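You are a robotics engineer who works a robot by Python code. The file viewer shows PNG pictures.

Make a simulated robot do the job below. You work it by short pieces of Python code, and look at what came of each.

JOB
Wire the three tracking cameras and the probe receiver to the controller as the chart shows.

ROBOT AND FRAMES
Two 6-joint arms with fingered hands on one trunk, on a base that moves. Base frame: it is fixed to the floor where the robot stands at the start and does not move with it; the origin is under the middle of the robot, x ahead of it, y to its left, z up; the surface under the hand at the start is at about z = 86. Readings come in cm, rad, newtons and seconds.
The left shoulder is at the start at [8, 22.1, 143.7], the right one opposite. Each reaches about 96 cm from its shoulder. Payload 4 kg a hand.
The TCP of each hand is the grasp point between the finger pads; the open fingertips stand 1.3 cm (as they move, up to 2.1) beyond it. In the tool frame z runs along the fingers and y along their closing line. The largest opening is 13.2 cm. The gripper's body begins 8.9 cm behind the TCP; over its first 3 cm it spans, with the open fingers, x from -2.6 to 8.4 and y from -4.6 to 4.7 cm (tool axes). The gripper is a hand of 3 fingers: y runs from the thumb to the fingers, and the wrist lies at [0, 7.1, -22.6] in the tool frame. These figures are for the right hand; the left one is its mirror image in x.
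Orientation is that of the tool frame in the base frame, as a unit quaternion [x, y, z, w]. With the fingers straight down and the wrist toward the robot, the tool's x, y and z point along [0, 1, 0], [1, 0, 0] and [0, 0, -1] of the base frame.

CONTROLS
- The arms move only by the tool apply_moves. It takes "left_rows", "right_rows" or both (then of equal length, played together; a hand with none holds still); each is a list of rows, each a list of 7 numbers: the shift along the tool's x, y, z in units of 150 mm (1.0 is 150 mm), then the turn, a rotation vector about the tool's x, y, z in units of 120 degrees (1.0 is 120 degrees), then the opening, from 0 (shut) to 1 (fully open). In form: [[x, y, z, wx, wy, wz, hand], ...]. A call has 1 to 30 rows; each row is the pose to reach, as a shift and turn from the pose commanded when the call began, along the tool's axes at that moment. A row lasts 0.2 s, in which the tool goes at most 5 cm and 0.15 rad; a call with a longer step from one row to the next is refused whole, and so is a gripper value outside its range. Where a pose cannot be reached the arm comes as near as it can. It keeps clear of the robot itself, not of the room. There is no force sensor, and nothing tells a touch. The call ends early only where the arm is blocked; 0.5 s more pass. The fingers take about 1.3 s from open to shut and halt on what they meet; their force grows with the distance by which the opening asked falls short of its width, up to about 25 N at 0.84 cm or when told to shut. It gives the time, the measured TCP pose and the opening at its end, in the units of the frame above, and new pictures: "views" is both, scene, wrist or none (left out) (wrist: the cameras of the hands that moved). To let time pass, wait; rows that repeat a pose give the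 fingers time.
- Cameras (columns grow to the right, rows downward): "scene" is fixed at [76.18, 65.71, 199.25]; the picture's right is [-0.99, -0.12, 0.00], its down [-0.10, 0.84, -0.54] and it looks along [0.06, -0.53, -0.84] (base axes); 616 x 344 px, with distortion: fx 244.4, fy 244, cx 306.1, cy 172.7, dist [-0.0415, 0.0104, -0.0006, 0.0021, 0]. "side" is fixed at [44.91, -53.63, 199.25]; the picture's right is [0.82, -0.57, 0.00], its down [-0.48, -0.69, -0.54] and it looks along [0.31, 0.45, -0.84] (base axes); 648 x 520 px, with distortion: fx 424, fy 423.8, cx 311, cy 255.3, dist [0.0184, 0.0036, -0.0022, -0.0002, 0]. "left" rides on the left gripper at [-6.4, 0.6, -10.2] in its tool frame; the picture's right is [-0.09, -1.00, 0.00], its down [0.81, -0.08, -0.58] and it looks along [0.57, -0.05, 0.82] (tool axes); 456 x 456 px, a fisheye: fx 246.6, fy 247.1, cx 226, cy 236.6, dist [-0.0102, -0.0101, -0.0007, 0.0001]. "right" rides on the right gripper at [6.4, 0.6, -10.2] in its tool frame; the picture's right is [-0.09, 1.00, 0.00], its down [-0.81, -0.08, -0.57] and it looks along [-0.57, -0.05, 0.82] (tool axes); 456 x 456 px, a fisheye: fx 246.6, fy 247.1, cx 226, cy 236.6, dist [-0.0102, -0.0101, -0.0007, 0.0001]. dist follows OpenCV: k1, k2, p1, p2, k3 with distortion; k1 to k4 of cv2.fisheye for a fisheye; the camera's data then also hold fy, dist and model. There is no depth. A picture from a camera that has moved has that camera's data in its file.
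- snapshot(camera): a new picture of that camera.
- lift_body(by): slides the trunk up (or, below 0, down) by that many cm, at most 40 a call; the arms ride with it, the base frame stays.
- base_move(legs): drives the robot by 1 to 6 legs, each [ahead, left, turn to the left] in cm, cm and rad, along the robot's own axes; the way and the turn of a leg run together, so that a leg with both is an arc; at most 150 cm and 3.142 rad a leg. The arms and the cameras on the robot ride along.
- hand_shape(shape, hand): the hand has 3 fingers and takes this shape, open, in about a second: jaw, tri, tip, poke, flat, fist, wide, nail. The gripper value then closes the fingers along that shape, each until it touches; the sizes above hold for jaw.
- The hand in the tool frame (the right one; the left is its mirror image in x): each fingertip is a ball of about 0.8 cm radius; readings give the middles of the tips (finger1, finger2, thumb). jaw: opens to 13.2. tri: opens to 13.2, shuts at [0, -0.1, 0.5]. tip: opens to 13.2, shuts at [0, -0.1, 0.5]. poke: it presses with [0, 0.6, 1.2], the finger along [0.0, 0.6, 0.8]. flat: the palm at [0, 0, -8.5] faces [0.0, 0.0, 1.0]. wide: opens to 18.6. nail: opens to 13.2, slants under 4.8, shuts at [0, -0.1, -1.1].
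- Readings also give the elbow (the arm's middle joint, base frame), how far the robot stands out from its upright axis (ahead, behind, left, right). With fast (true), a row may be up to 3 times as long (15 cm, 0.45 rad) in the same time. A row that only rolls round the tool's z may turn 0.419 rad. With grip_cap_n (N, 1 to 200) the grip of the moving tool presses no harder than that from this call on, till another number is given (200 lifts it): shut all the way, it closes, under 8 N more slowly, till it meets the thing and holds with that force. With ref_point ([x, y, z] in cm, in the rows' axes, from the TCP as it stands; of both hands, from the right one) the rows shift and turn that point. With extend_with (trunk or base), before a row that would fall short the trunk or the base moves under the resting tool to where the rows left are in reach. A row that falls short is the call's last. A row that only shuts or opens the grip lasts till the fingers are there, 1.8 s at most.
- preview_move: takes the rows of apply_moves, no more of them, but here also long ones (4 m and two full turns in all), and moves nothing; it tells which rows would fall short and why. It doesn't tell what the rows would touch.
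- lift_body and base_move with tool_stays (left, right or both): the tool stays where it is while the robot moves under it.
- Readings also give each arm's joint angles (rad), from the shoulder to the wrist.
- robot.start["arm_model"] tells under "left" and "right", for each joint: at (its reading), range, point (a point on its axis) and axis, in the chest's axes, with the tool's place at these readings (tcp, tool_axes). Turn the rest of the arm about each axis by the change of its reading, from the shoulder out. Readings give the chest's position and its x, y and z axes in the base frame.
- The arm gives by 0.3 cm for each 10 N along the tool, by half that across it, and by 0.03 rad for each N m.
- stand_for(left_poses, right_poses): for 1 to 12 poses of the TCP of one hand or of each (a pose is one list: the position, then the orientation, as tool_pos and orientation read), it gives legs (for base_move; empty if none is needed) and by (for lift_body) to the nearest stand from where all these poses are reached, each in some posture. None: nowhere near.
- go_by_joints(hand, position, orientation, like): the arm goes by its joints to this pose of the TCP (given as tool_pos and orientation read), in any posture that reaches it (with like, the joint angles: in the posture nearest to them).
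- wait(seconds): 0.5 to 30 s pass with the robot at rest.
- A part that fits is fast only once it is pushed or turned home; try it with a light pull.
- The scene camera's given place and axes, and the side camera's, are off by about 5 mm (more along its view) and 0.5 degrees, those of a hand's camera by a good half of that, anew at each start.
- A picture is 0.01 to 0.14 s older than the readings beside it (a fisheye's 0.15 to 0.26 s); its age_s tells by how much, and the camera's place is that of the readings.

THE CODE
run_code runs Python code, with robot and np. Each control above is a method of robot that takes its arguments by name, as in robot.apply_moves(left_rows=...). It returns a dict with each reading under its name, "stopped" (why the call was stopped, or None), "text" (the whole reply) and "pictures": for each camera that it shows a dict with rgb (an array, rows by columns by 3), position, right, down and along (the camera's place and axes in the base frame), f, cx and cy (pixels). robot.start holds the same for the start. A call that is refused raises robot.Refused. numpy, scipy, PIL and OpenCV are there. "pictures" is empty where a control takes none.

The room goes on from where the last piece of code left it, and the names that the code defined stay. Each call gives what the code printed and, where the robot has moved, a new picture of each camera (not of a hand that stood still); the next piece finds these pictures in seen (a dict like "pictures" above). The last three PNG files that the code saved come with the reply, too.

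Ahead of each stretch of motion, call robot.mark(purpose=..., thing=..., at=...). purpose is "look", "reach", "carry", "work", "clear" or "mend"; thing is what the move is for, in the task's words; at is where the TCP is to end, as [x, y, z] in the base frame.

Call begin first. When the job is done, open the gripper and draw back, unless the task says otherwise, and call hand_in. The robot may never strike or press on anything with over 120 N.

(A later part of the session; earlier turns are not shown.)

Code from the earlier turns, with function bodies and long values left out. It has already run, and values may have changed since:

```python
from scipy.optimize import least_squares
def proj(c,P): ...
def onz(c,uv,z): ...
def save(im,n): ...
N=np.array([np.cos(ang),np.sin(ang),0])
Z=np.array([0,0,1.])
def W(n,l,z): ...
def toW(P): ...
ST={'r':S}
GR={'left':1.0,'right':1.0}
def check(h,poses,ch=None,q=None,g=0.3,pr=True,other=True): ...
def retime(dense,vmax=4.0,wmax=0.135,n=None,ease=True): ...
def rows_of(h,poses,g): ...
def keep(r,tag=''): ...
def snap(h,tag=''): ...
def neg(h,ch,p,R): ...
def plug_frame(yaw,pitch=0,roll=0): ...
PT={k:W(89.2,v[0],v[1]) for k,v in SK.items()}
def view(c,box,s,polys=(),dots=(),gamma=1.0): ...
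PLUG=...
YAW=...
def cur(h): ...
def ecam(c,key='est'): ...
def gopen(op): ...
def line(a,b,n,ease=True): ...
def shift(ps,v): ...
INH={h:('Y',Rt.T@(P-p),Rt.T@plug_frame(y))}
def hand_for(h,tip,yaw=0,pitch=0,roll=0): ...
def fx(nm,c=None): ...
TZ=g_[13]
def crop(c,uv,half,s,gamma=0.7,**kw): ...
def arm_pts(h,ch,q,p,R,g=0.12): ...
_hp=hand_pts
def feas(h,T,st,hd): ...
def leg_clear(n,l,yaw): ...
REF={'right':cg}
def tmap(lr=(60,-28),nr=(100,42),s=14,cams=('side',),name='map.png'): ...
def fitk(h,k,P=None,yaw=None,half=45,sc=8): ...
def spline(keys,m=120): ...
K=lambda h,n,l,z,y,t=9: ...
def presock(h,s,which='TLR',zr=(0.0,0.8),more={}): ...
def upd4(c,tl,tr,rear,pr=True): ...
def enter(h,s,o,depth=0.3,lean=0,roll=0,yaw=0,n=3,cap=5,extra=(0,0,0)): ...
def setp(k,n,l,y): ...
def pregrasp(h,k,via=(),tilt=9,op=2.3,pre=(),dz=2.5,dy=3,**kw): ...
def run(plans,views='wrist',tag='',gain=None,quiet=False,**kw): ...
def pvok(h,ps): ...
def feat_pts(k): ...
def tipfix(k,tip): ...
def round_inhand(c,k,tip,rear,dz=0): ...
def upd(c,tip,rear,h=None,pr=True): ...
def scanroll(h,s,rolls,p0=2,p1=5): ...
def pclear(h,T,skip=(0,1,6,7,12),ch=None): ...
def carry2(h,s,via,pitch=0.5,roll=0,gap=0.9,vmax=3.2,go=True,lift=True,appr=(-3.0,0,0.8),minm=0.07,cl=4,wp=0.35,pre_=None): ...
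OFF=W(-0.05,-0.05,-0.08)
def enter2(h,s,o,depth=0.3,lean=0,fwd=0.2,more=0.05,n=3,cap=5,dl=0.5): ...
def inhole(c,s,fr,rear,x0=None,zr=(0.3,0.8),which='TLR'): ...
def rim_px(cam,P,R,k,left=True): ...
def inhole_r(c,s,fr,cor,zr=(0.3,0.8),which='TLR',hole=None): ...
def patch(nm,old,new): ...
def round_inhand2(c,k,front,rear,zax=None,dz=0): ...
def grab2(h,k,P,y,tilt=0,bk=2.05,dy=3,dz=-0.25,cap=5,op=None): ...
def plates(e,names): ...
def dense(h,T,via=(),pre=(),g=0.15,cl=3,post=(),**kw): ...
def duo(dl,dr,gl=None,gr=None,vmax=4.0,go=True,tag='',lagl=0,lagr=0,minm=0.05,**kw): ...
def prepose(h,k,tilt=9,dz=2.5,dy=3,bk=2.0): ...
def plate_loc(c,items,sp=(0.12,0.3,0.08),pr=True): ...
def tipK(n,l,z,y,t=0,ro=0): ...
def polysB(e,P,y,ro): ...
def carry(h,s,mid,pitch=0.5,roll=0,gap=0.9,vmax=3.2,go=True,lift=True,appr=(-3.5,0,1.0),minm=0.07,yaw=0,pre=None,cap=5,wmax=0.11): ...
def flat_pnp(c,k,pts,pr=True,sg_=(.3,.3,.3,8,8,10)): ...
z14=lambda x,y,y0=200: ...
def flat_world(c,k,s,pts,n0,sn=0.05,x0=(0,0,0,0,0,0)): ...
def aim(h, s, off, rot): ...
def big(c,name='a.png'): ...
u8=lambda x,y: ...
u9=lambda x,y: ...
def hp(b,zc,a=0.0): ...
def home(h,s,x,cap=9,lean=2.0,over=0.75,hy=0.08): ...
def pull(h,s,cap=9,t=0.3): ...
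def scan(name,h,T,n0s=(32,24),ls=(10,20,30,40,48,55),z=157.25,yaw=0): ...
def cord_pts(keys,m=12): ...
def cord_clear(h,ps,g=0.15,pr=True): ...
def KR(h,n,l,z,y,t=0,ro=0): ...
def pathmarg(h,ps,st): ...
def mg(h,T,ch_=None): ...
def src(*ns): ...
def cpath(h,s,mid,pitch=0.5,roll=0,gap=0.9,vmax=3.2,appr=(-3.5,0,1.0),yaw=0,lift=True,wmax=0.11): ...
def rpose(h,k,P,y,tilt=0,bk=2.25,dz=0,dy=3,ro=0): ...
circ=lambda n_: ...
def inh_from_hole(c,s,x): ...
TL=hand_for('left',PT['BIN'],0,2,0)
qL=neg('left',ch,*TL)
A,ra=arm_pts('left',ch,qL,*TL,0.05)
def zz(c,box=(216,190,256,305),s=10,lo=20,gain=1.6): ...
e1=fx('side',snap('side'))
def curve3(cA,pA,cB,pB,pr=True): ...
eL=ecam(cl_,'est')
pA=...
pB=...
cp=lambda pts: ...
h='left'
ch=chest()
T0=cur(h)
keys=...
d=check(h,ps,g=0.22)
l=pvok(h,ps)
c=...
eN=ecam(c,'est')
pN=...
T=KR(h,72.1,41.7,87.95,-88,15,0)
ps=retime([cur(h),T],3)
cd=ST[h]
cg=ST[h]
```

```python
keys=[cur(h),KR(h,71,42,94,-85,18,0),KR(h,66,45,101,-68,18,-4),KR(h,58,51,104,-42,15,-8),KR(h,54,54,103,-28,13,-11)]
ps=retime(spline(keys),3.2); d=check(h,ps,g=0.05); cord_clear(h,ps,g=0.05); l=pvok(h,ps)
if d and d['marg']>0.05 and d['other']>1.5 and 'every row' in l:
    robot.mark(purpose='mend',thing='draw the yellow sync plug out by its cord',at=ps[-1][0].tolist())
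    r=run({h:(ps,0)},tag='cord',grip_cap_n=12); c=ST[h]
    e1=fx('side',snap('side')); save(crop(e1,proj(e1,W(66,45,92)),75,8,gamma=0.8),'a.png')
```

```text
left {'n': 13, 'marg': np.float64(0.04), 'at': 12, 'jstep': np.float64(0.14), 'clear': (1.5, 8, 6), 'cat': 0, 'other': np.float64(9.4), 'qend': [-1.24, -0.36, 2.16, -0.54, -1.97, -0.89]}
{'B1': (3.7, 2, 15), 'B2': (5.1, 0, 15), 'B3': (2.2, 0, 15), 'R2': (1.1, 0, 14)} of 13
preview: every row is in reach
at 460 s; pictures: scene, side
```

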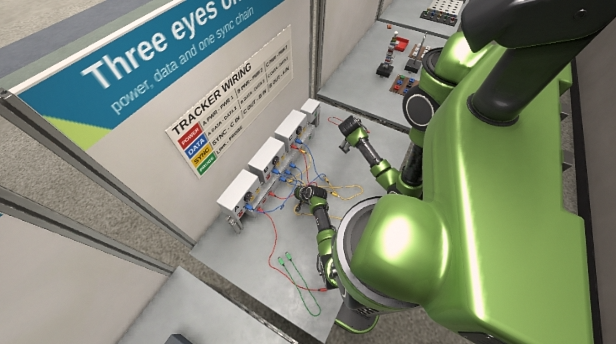

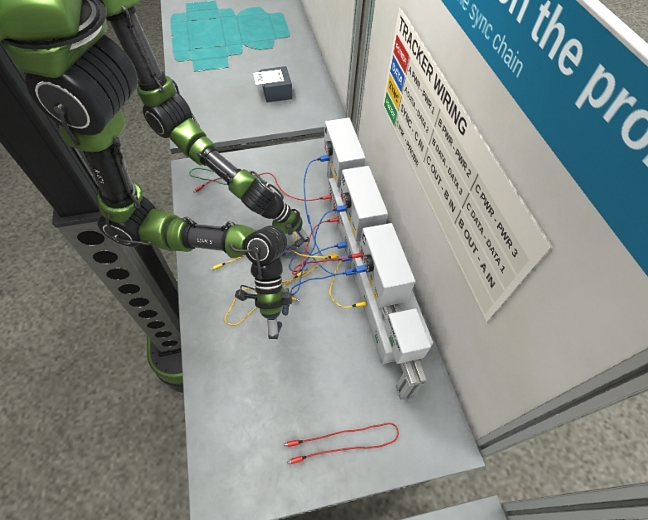

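```python
keys=[cur(h),KR(h,71,42,94,-85,18,0),KR(h,66,45,101,-68,18,-4),KR(h,58.5,51,103,-45,17,-8),KR(h,55,54.5,101,-32,15,-12)]
ps=retime(spline(keys),3.2); d=check(h,ps,g=0.05); l=pvok(h,ps)
if d and d['marg']>0.05 and d['other']>1.5 and 'every row' in l:
    robot.mark(purpose='mend',thing='draw the yellow sync plug out by its cord',at=ps[-1][0].tolist())
    r=run({h:(ps,0)},tag='cord',grip_cap_n=12); c=ST[h]
    e1=fx('side',snap('side')); save(crop(e1,proj(e1,W(66,45,92)),75,8,gamma=0.8),'a.png')
```

```text
left {'n': 12, 'marg': np.float64(0.19), 'at': 11, 'jstep': np.float64(0.15), 'clear': (1.6, 8, 6), 'cat': 0, 'other': np.float64(10.3), 'qend': [-1.19, -0.4, 2.12, -0.54, -1.82, -0.93]}
preview: every row is in reach
left W [55.06 54.41 99.92] err [-0.07  0.25 -0.04] [ 0.1 -0.1  0. ] open 0.01 [[-1.19, 0.48, -0.97], [1.19, 0.45, -1.1], [0.0, -0.65, -1.2]] t 462.8
crop origin 193 161 scale 8
at 463 s; pictures: scene, left, side, a.png
```

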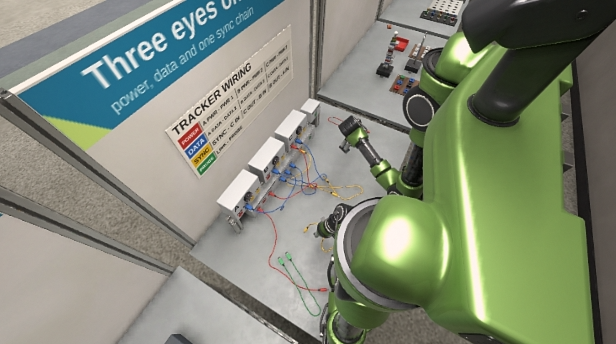

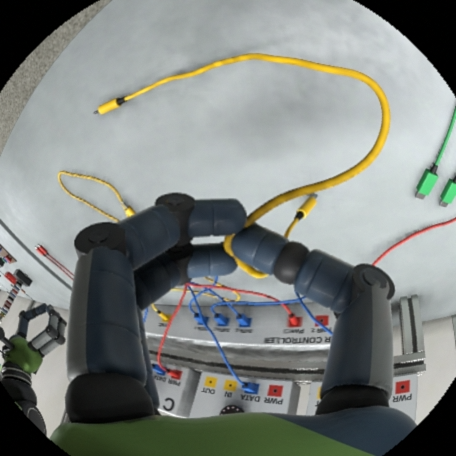

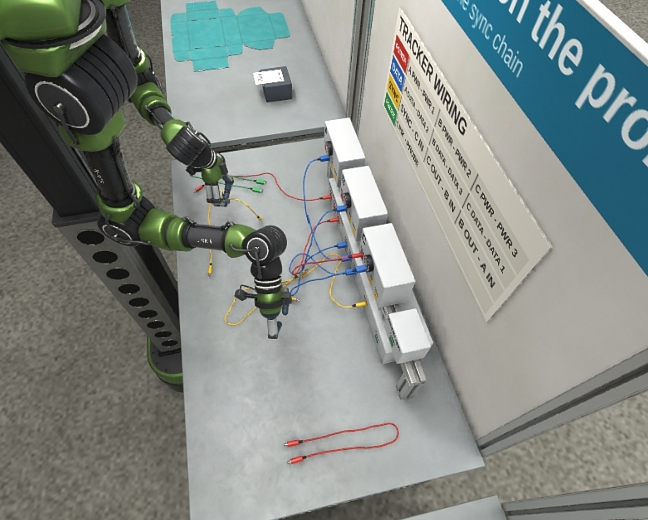

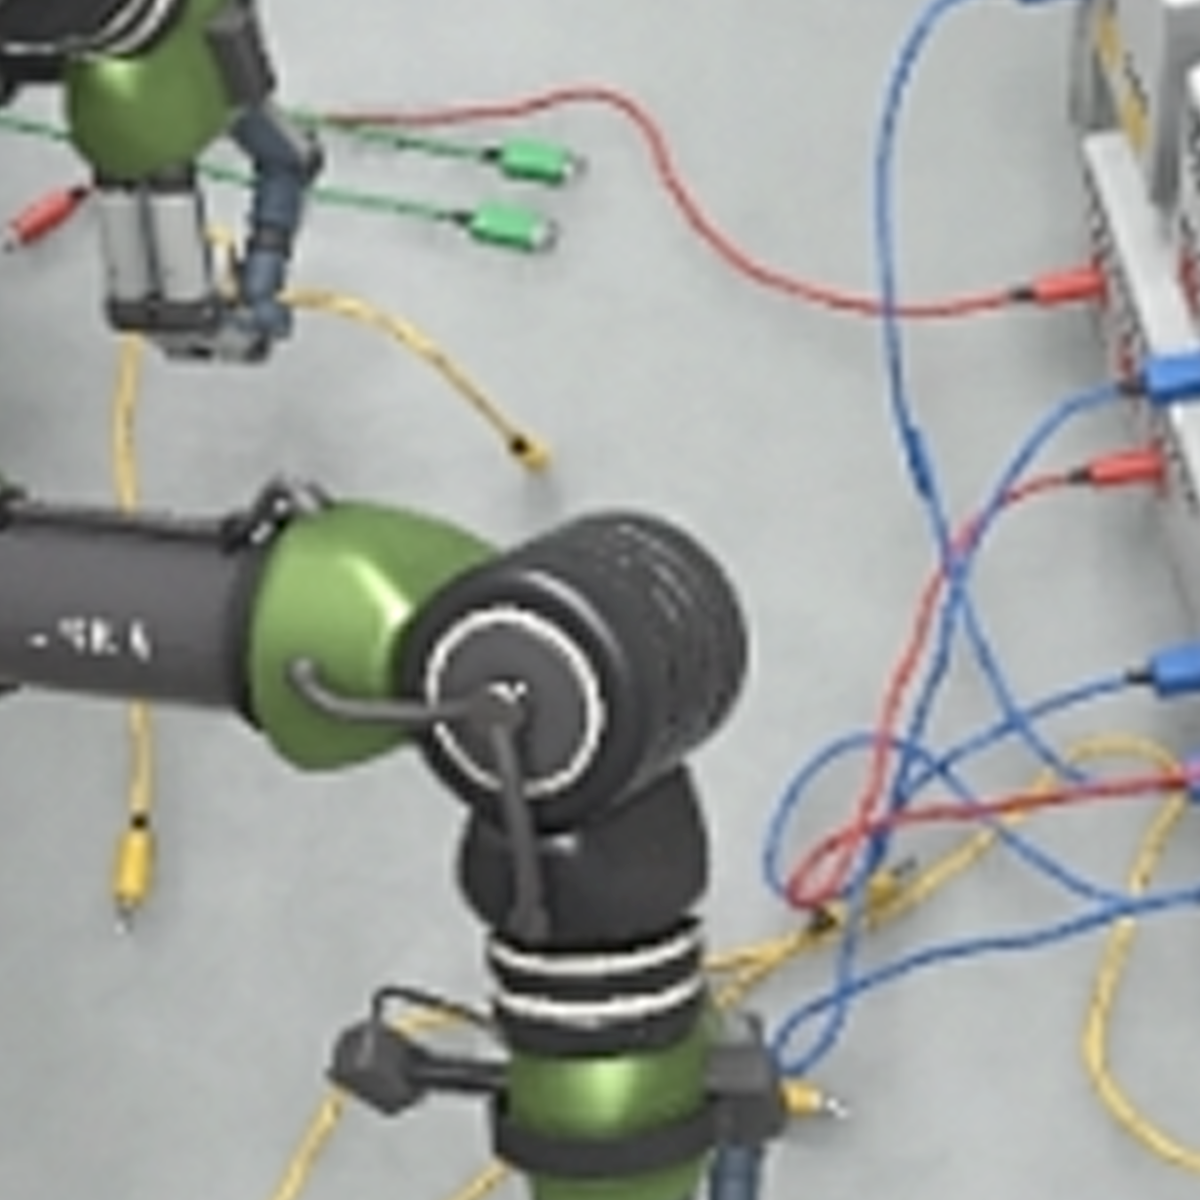

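```python
keys=[cur(h),KR(h,52.5,55,96.5,-30,12,-10),KR(h,49,55.3,91.5,-28,6,-7),KR(h,47,55.5,88.3,-27,2,-4)]
ps=retime(spline(keys),2.6); d=check(h,ps,g=0.05); l=pvok(h,ps)
if d and d['marg']>0.05 and d['other']>1.5 and 'every row' in l:
    robot.mark(purpose='mend',thing='lay the yellow sync plug on the table',at=ps[-1][0].tolist())
    r=run({h:(ps,0)},tag='cord',grip_cap_n=12); c=ST[h]
    e1=fx('side',snap('side')); tmap((85,10),(94,36),16,cams=('side',),name='map2.png')
```

```text
left {'n': 9, 'marg': np.float64(0.12), 'at': 8, 'jstep': np.float64(0.08), 'clear': (1.3, 8, 12), 'cat': 8, 'other': np.float64(8.4), 'qend': [-1.44, -0.28, 1.67, -0.38, -1.89, -0.62]}
preview: every row is in reach
left W [46.9  55.41 87.05] err [-0.1  -0.   -0.15] [-0.  0.  0.] open 0.01 [[-1.19, 0.48, -0.97], [1.19, 0.45, -1.1], [0.0, -0.65, -1.2]] t 465.2
at 466 s; pictures: scene, left, side, map2.png
```

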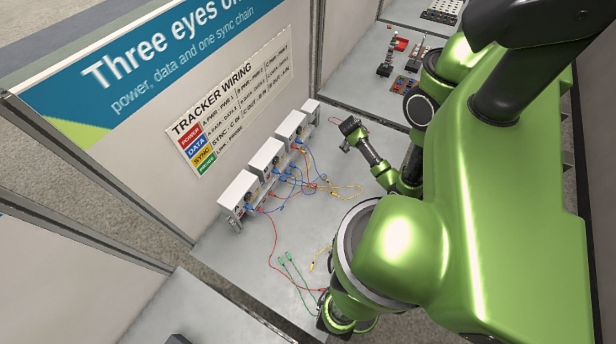

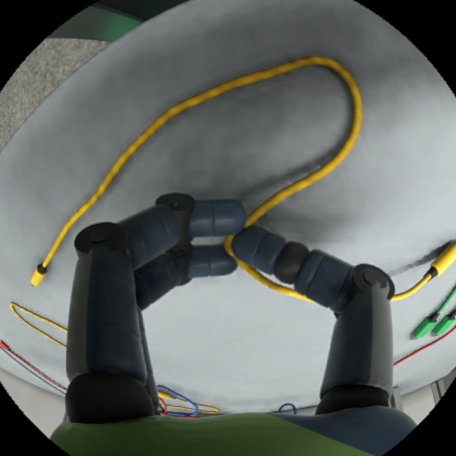

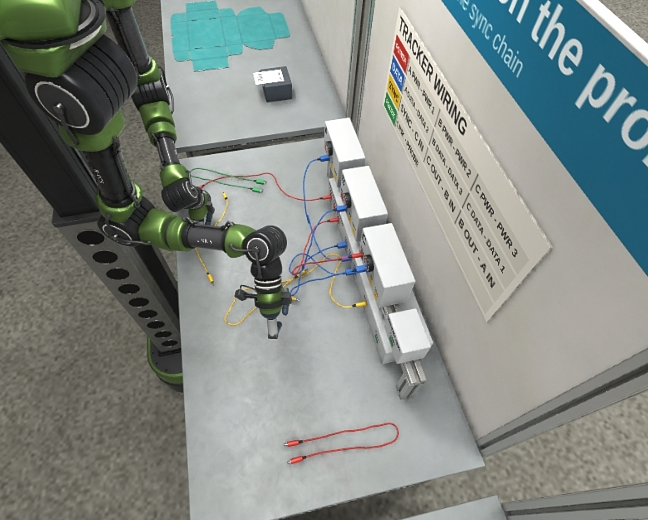

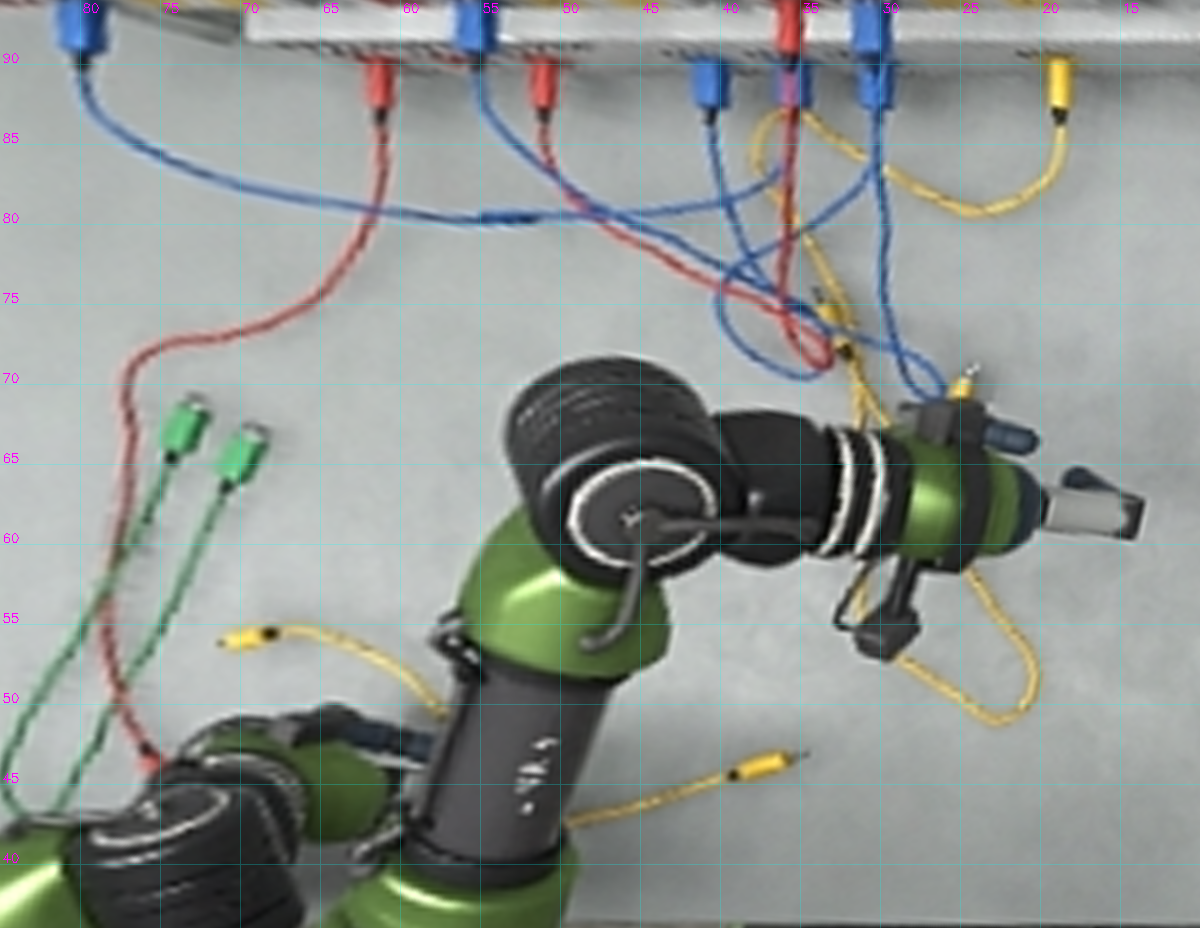

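```python
setp('Y1b',46.2,37.4,-76); setp('Y1a',54,70,100)
T0=cur(h); T=rpose(h,'Y1b',PT['Y1b']-OFF,-76,3,1.6,2.5,0,0)
keys=[T0,shift(T0,Z*1.6),KR(h,47,51,91.5,-42,3,-3),KR(h,46.5,43,91,-65,3,0),T]
ps=retime(spline(keys),3.6); d=check(h,ps,g=0.16); l=pvok(h,ps)
if d and d['marg']>0.05 and d['other']>1.5 and 'every row' in l:
    robot.mark(purpose='reach',thing='yellow sync plug',at=T[0].tolist())
    r=run({h:([T0]+ps,gopen(1.9))},tag='preY1b'); c=ST[h]
    P,y=fitk(h,'Y1b')
```

```text
left {'n': 10, 'marg': np.float64(0.07), 'at': 1, 'jstep': np.float64(0.09), 'clear': (2.1, 8, 12), 'cat': 0, 'other': np.float64(-0.8), 'qend': [-1.6, 0.07, 1.34, -0.68, -1.58, -1.23]}
preview: left hand would fall short: row 8, 9, 10 (row 8: the arm would meet the other arm; short by 2.4 cm and 0.087 rad; another posture of the arm reaches the last pose; with extend_with the robot looks for a place from which the rows are in reach)
at 466 s; pictures: scene, side
```

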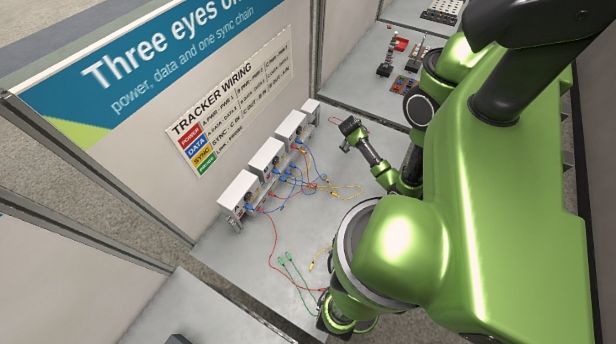

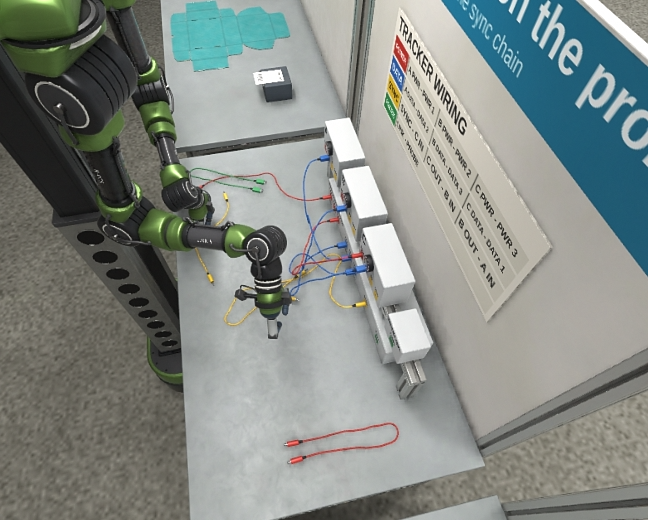

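```python
qL=neg('left',ch,*T); A,ra=arm_pts('left',ch,qL,*T,0.15); TL=hand_for('left',PT['BIN'],0,2,0); A2,_=arm_pts('left',ch,neg('left',ch,*TL),*TL,0.05)
print(toW(ST['r']['right_elbow']).round(0) if 'right_elbow' in ST['r'] else [k for k in ST['r']])
for n_,l_,z_,y_,t_ in ((64,12,103,-18,7),(70,8,103,-18,7),(74,4,103,-18,7),(70,0,103,-18,7),(64,0,103,-18,7),(72,10,106,0,14),(68,4,100,0,7)):
    T_=K('right',n_,l_,z_,y_,t_); q=neg('right',ch,*T_); B,rb=arm_pts('right',ch,q,*T_,0.15)
    print((n_,l_,z_),round(mg('right',T_),2),toW(B[-8]).round(0),[(np.linalg.norm(X[:,None]-B,axis=2)-ra[:,None]-rb).min().round(1) for X in (A,A2)],robot.preview_move(right_rows=rows_of('right',[T_],0.14))['text'][:40])
```

```text
Traceback (most recent call last):
  File "code356", line 1, in <module>
    qL=neg('left',ch,*T); A,ra=arm_pts('left',ch,qL,*T,0.15); TL=hand_for('left',PT['BIN'],0,2,0); A2,_=arm_pts('left',ch,neg('left',ch,*TL),*TL,0.05)
                                                                                                        ~~~~~~~^^^^^^^^^^^^^^^^^^^^^^^^^^^^^^^^^^^^^^^
  File "code69", line 3, in arm_pts
    hp,hr=hand_pts(h,g); hr=hr.copy(); hr[-1]=4.1; _,_,A,Pp=fk(h,q,True); Pp=Pp@ch[1].T+ch[0]; a6=ch[1]@A[4]; w=p+R@WR
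                                                            ~~^^^^^^^^^^
  File "code6", line 15, in fk
    Ri=rodr(m['ax'][i],q[i]-m['q0'][i]); ti=m['pt'][i]-Ri@m['pt'][i]
                       ~^^^
TypeError: 'NoneType' object is not subscriptable
at 466 s; pictures: none, as the robot has not moved
```

```python
def nominal(h,k,bk=1.6,tilt=3):
    P=W(60,40,TZ+PLUG[k]['t']/2); T=rpose(h,k,P,0,tilt,bk,-0.25,0,0); return k,T[1].T@(P-T[0]),T[1].T@plug_frame(0)
INH['left']=nominal('left','Y'); print(INH['left'][1].round(2))
TL=hand_for('left',PT['BIN'],0,2,0); print(pclear('left',TL),pclear('left',shift(TL,N*0.9))); A2,_=arm_pts('left',ch,neg('left',ch,*TL),*TL,0.05)
for n_,l_,z_,y_,t_ in ((64,12,103,-18,7),(70,8,103,-18,7),(74,4,103,-18,7),(70,0,103,-18,7),(64,0,103,-18,7),(72,10,106,0,14),(68,4,100,0,7)):
    T_=K('right',n_,l_,z_,y_,t_); q=neg('right',ch,*T_); B,rb=arm_pts('right',ch,q,*T_,0.15)
    print((n_,l_,z_),round(mg('right',T_),2),toW(B[-8]).round(0),[(np.linalg.norm(X[:,None]-B,axis=2)-ra[:,None]-rb).min().round(1) for X in (A,A2)],robot.preview_move(right_rows=rows_of('right',[T_],0.14))['text'][:40])
```

```text
[ 0.19  0.   -0.93]
(0.0, 5, 18, 0.14) None
(64, 12, 103) 0.46 [ 34.  36. 120.] [np.float64(-0.6), np.float64(10.7)] every row is in reach
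right fingertips a
(70, 8, 103) 0.47 [ 40.  33. 120.] [np.float64(-3.4), np.float64(8.2)] every row is in reach
right fingertips a
(74, 4, 103) 0.5 [ 45.  30. 120.] [np.float64(-0.8), np.float64(9.3)] every row is in reach
right fingertips a
(70, 0, 103) 0.57 [ 44.  30. 120.] [np.float64(-1.2), np.float64(14.7)] every row is in reach
right fingertips a
(64, 0, 103) 0.63 [ 40.  32. 120.] [np.float64(-3.3), np.float64(18.1)] every row is in reach
right fingertips a
(72, 10, 106) 0.49 [ 38.  34. 120.] [np.float64(-3.1), np.float64(9.2)] every row is in reach
right fingertips a
(68, 4, 100) 0.69 [ 39.  33. 120.] [np.float64(-3.6), np.float64(14.3)] every row is in reach
right fingertips a
at 466 s; pictures: scene, side
```

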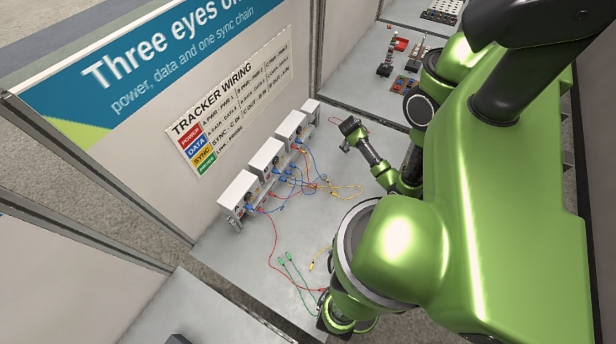

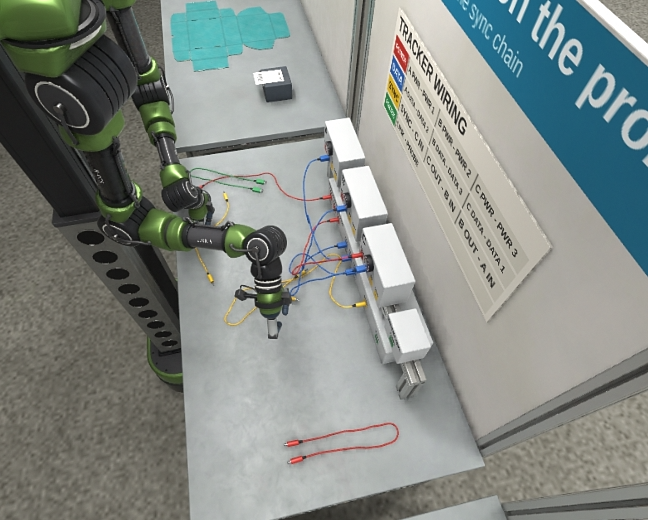

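```python
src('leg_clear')
for k in ('Ga','Gb'):
    for hh in ('left','right'):
        for t_ in (4,7):
            T_=rpose(hh,k,PT[k],YAW[k],t_,2.0,0,0,0); T2_=shift(T_,Z*3)
            print(k,hh,t_,[(l0,round(float(min(feas(hh,T_,(32,l0,157.25,0),0)[0],feas(hh,T2_,(32,l0,157.25,0),0)[0])),2)) for l0 in (55,58,61,64)],[(z0,round(float(feas(hh,T_,(32,55,z0,0),0)[0]),2)) for z0 in (153,150)])
print([leg_clear(32,l0,0) for l0 in (55,58,61,64)])
tmap((92,56),(80,38),30,cams=('scene',),name='map2.png')
```

```text
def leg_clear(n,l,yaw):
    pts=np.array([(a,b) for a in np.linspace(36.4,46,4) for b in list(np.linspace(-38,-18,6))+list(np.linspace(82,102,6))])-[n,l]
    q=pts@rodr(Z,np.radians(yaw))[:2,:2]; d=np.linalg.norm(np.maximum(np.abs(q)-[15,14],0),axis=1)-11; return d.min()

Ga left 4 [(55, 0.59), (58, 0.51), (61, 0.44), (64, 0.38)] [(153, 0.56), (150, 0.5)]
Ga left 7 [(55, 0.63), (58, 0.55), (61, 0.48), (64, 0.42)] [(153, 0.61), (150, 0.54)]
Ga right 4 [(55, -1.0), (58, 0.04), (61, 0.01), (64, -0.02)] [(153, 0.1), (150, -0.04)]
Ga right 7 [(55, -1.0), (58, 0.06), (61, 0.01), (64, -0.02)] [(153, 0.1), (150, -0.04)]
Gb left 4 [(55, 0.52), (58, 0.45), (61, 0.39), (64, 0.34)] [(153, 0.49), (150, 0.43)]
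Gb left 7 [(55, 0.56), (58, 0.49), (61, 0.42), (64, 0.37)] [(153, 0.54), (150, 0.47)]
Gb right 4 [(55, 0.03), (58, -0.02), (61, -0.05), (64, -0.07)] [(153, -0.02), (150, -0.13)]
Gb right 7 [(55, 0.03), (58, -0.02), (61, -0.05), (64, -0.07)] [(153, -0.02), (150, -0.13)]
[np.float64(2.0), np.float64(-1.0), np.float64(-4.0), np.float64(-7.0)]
at 466 s; pictures: map2.png
```

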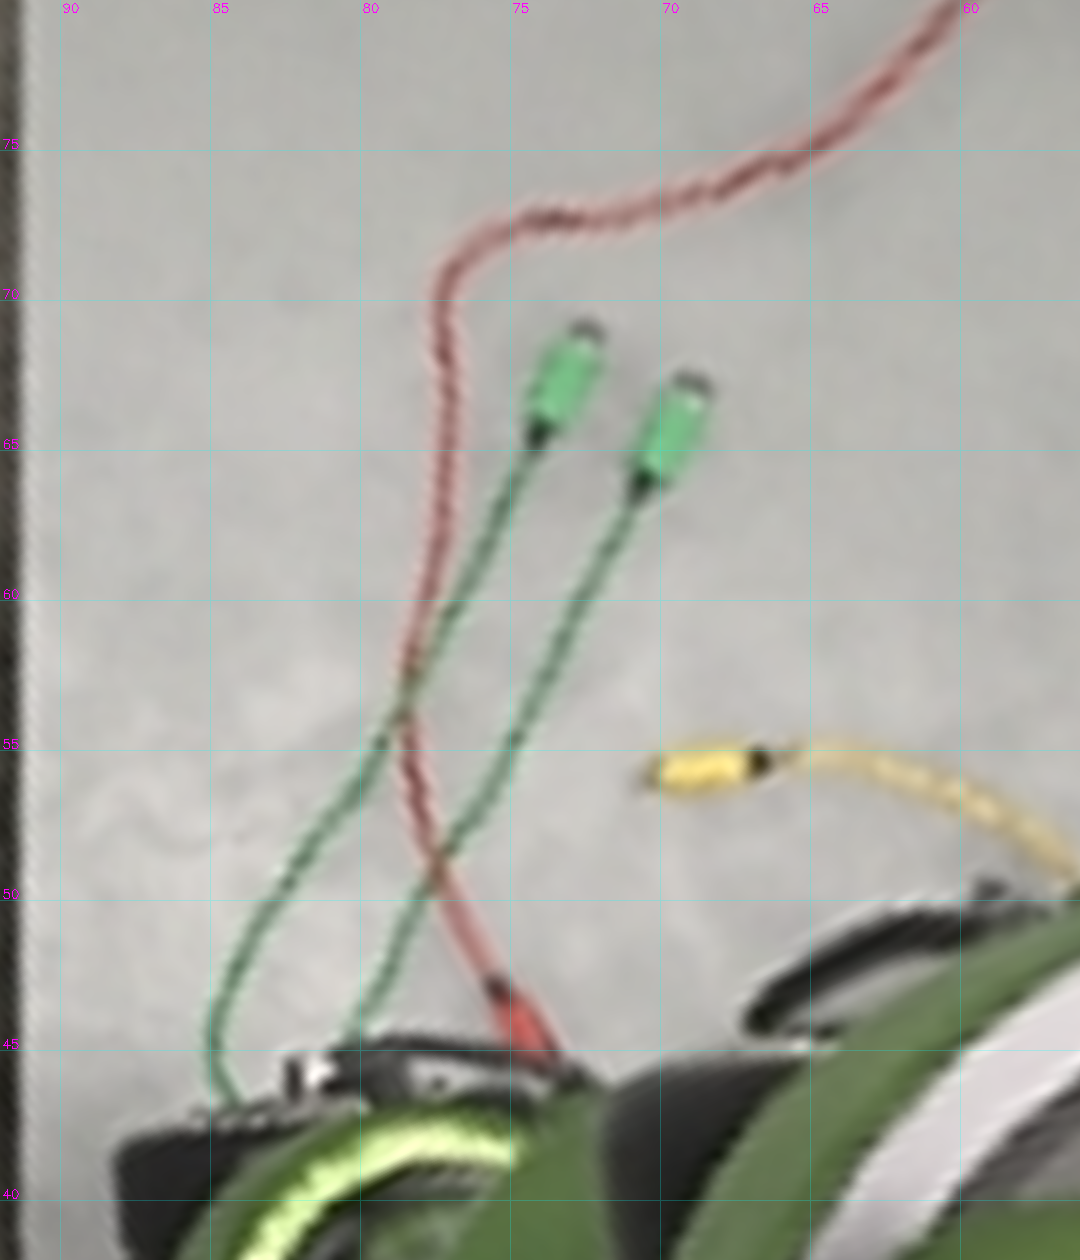

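```python
SHAPE={'left':'nail','right':'nail'}
_hp_nail=_hp
def _hp(h,g=0.12):
    P,r=_hp_nail(h,g)
    if SHAPE[h]=='jaw':
        P=P.copy(); w=0.85+g*6.6; d=w-2.15; ch_=[(w,0.5),(w,-1.6),(3.0+d*.8,-3.2),(3.8+d*.6,-4.9),(3.5+d*.3,-6.6),(2.9,-8.4)]
        for j,(y_,z_) in enumerate(ch_): P[j,1:]=P[6+j,1:]=(y_,z_); P[12+j,1:]=(-y_-0.1*j,z_)
    return P,r
J=lambda T:(T[0]-1.6*T[1][:,2],T[1])
h='left'; T0=cur(h); T1=KR(h,48,56.5,93,-27,4,-8)
robot.mark(purpose='clear',thing='cord of the yellow sync lead',at=T1[0].tolist())
ps=[T0]+retime(spline([T0,shift(T0,W(0.1,0.1,1.8)),T1]),3); d=check(h,ps,g=0.2); assert d['marg']>0.05
r=run({h:(ps,gopen(2.2))},views='none')
keep(robot.hand_shape(shape='jaw',hand='left')); SHAPE[h]='jaw'; GR[h]=1.0; print(ST['r']['left_fingertips'],ST['r']['left_opening'])
T=J(rpose(h,'Ga',PT['Ga']-OFF,YAW['Ga'],5,2.0,2.6,0,0))
ps=retime(spline([cur(h),J(KR(h,58,66,93,-24,5,-3)),T]),3.6); d=check(h,ps,g=0.6); l=pvok(h,ps)
if d and d['marg']>0.05 and 'every row' in l:
    robot.mark(purpose='reach',thing='green probe plug',at=T[0].tolist())
    r=run({h:(ps,np.maximum(np.linspace(0.85,0.0,len(ps)),gopen(2.2)))},tag='preGa'); c=ST[h]
    P,y=fitk(h,'Ga')
```

```text
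left {'n': 5, 'marg': np.float64(0.07), 'at': 2, 'jstep': np.float64(0.08), 'clear': (1.2, 8, 12), 'cat': 0, 'other': np.float64(7.6), 'qend': [-1.38, -0.38, 1.89, -0.4, -1.91, -0.7]}
left W [48.01 56.2  91.99] err [ 0.01 -0.13  0.08] [-0.2 -0.   0.2] open 2.32  t 468.2
[[-1.24, 7.16, 0.61], [1.23, 7.26, 0.58], [-0.02, -7.24, 0.52]] 13.07
left {'n': 10, 'marg': np.float64(0.1), 'at': 0, 'jstep': np.float64(0.14), 'clear': (2.7, 8, 6), 'cat': 9, 'other': np.float64(9.3), 'qend': [-0.39, -0.36, 1.8, -0.71, -1.41, -1.42]}
preview: every row is in reach
left W [66.46 73.4  90.42] err [-0.08 -0.14  0.17] [-0.3  0.  -0. ] open 2.64  t 471.7
plug moved by [-0.13  0.24] yaw -25.4 rms 0.155 1080
crop origin 191 152 scale 8
at 472 s; pictures: scene, left, side, d1.png
```

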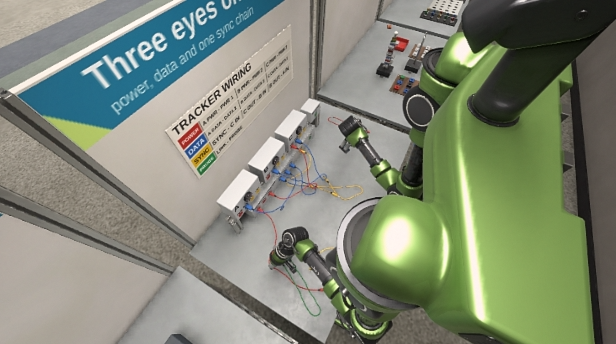

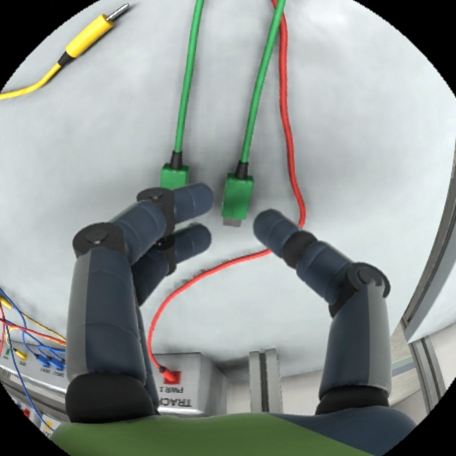

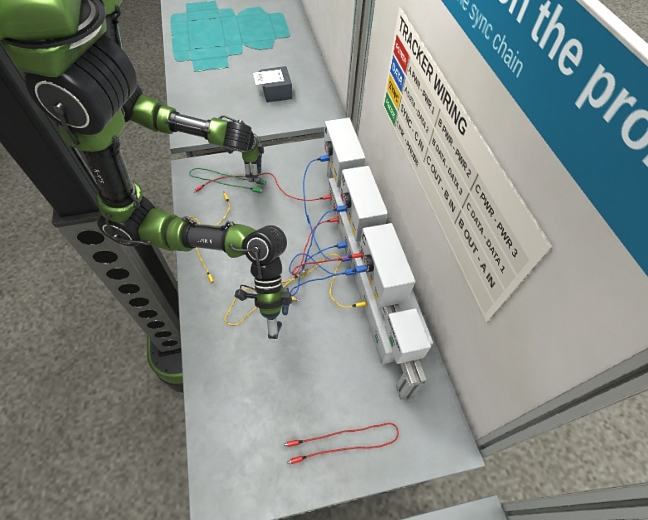

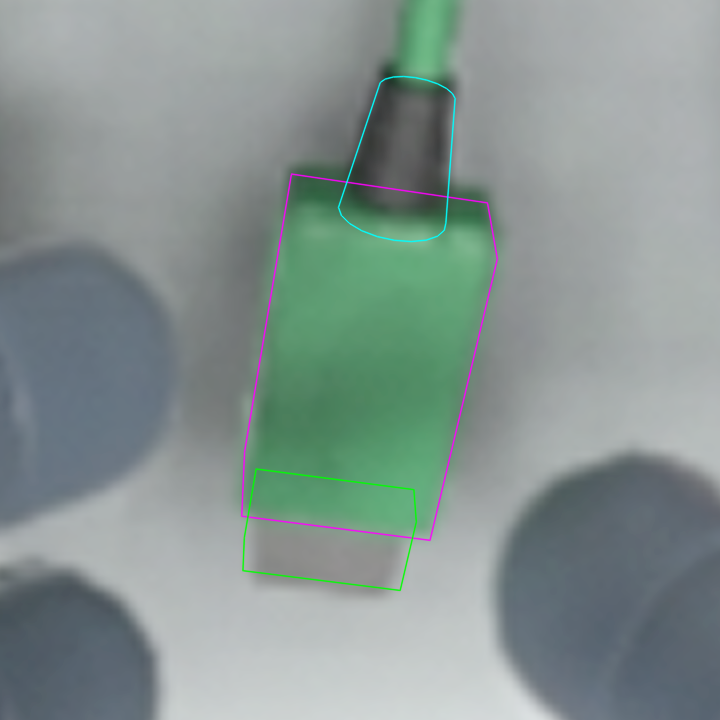

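```python
e=ecam(c,'est'); q8=lambda x,y:np.array([191+x/8,152+y/8])
obs=np.array([q8(*p) for p in ((290,200),(498,232),(426,535),(249,515),(290,170),(488,198),(252,578),(393,594))])
def f(x):
    n_,l_,y_,w,t,Lb,pin,pw=x; R=plug_frame(y_); a=Lb/2; P0=W(n_,l_,TZ)
    F=np.array([[-a,-w/2,t],[-a,w/2,t],[a,w/2,t],[a,-w/2,t],[-a,-w/2,0],[-a,w/2,0],[a+pin,-pw/2,t/2+0.2],[a+pin,pw/2,t/2+0.2]]); return proj(e,F@R.T+P0)
o=least_squares(lambda x:(f(x)-obs).ravel(),[67,73.4,-25,1.5,.9,2.55,.7,1.3]); print(o.x.round(2),o.fun.round(1))
g1,g2=onz(e,(162,167),TZ+0.75),onz(e,(188,168),TZ+0.75); Rg=plug_frame(y); print('Gb rear corners in Ga frame',(Rg.T@(g1-P)).round(2),(Rg.T@(g2-P)).round(2))
save(view(c,(140,140,320,280),7,gamma=0.7),'a.png')
```

```text
[ 67.27  73.46 -24.57   1.51   0.54   2.83   0.69   1.19] [ 0.2  0.3 -0.4 -0.3  0.2  0.1 -0.6 -0.1  0.3  0.1  0.1 -0.1  0.1  0.
  0.1  0. ]
Gb rear corners in Ga frame [-1.55 -4.58  0.22] [-1.65 -3.06  0.22]
at 472 s; pictures: a.png
```

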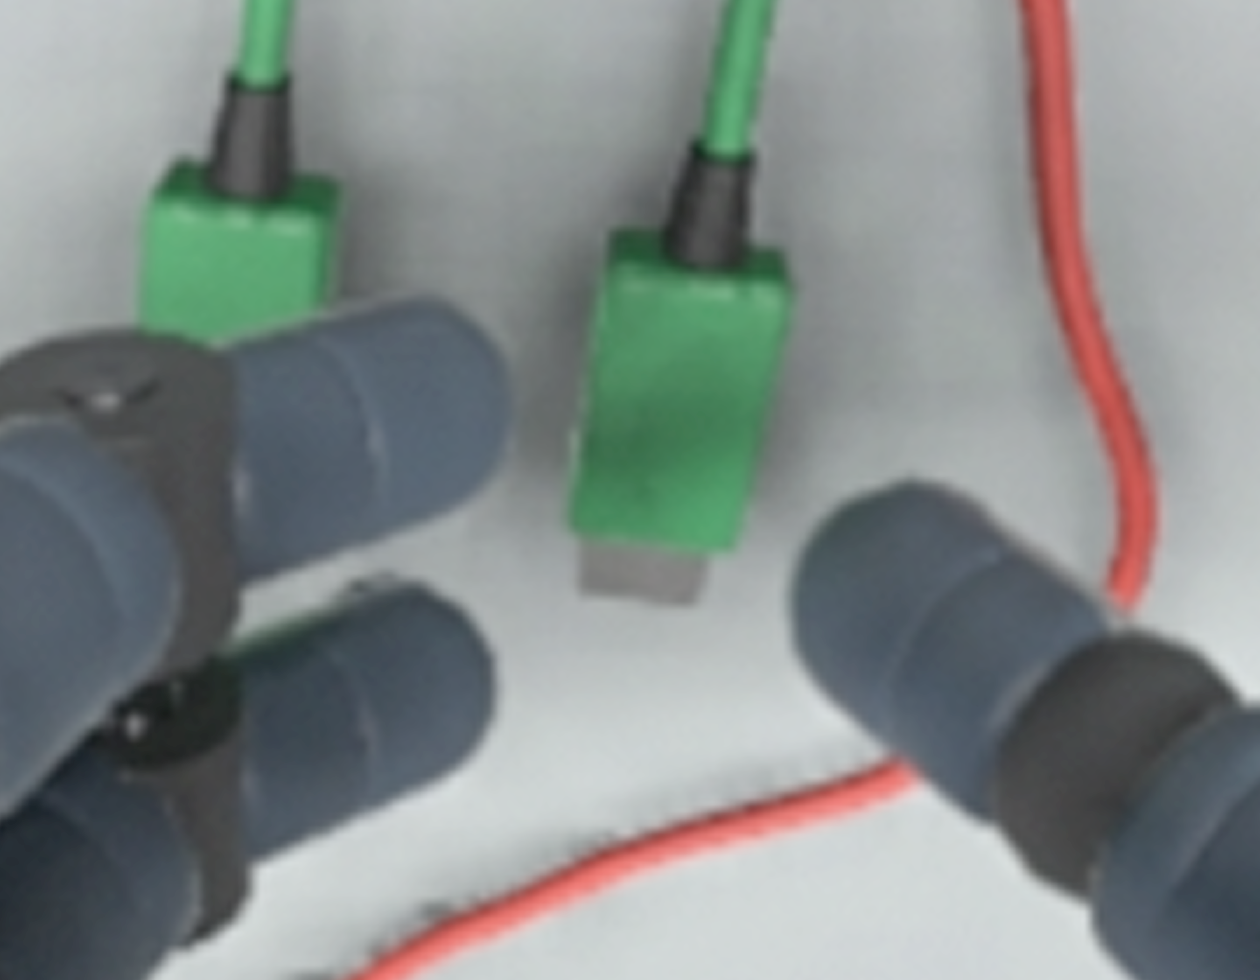

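```python
obs[0]=q8(290,214); obs[1]=q8(497,246); o=least_squares(lambda x:(f(x)-obs).ravel(),o.x); print(o.x.round(2),o.fun.round(1))
PLUG['G'].update(w=1.5,t=0.82,Lb=2.65,pin=0.8,pw=1.18,pt=0.42)
P=W(o.x[0],o.x[1],TZ+0.41); y=float(o.x[2])
T=J(rpose(h,'Ga',P,y,2,1.85,-0.28,1.5,0)); print(toW(T[0]).round(2))
robot.mark(purpose='reach',thing='green probe plug',at=T[0].tolist())
r=run({h:(line(cur(h),T,4),gopen(1.85))},tag='down'); cd=ST[h]
save(view(cd,(176,150,296,270),7,gamma=0.6),'d1.png')
```

```text
[ 67.19  73.49 -24.78   1.49   0.76   2.68   0.76   1.18] [ 0.2  0.3 -0.2 -0.3  0.4  0.1 -0.6 -0.1  0.3  0.1 -0.1 -0.1  0.  -0.
  0.   0. ]
[66.7  73.71 87.3 ]
left W [66.72 73.65 87.55] err [ 0.02 -0.06  0.25] [ 0.2 -0.1 -0. ] open 1.99  t 473.1
at 473 s; pictures: scene, left, side, d1.png
```

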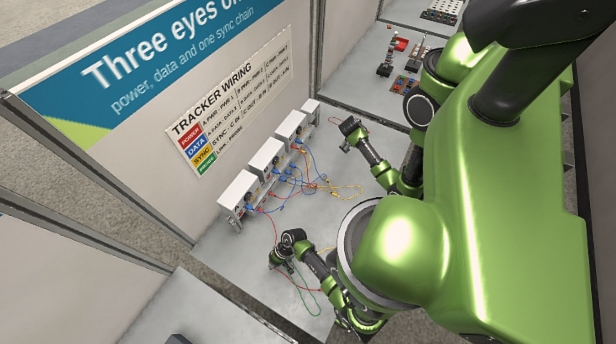

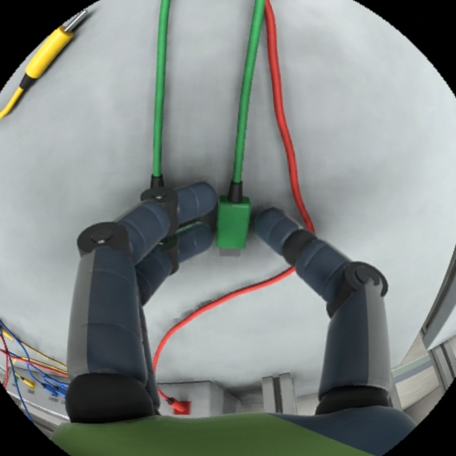

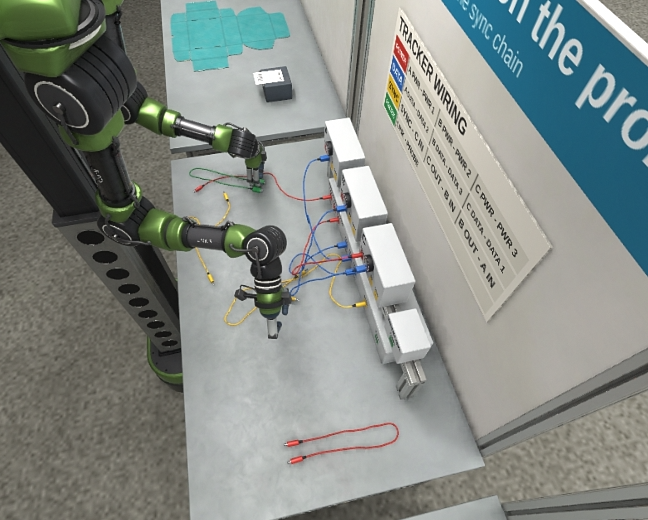

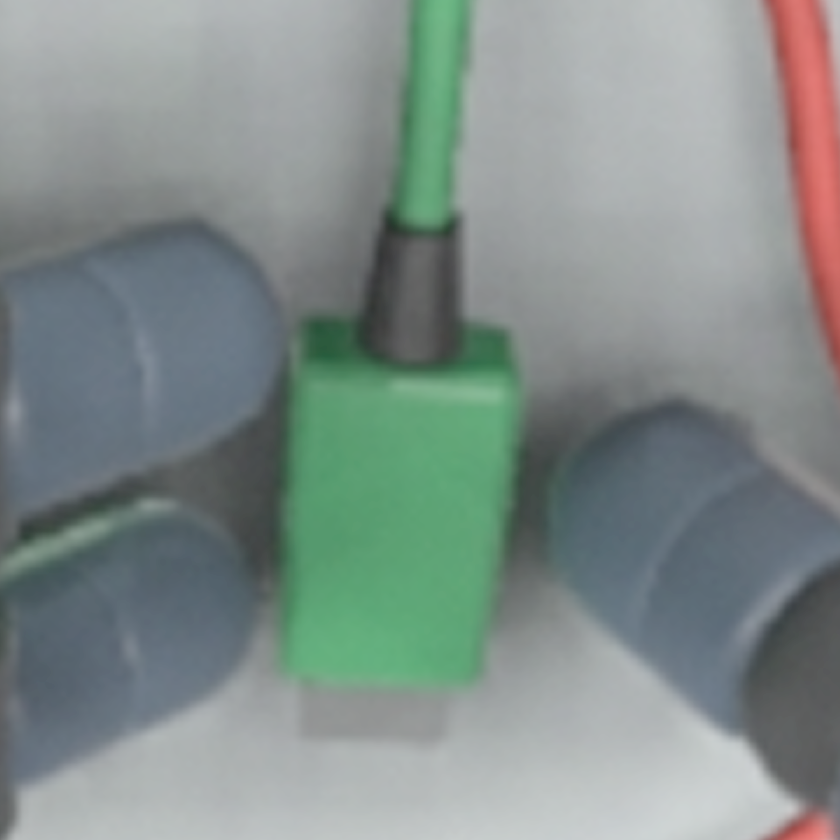

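```python
T=shift(T,-Z*0.12); r=run({h:([T]*2,0)},tag='shut',grip_cap_n=7); cgL=ST[h]; REF[h]=cgL
ps=[shift(T,Z*z) for z in (0.3,0.7,1.2,1.7)]; robot.mark(purpose='carry',thing='green probe plug',at=ps[-1][0].tolist())
r=run({h:(ps,0)},tag='lift',grip_cap_n=7); c1=ST[h]
save(np.hstack([view(x,(196,165,266,270),7,gamma=0.6) for x in (cd,cgL,c1)]),'d1.png')
```

```text
left W [66.75 73.54 87.42] err [ 0.05 -0.17  0.24] [ 0.2 -0.1  0. ] open 1.46 [[-1.17, 1.45, 0.52], [1.26, 1.39, 0.58], [-0.03, -1.55, 0.44]] t 474.1
left W [66.79 73.58 88.79] err [ 0.09 -0.14 -0.09] [-0.1  0.   0. ] open 1.4 [[-1.23, 1.49, 0.48], [1.26, 1.39, 0.58], [-0.05, -1.39, 0.46]] t 475.3
at 475 s; pictures: scene, left, side, d1.png
```

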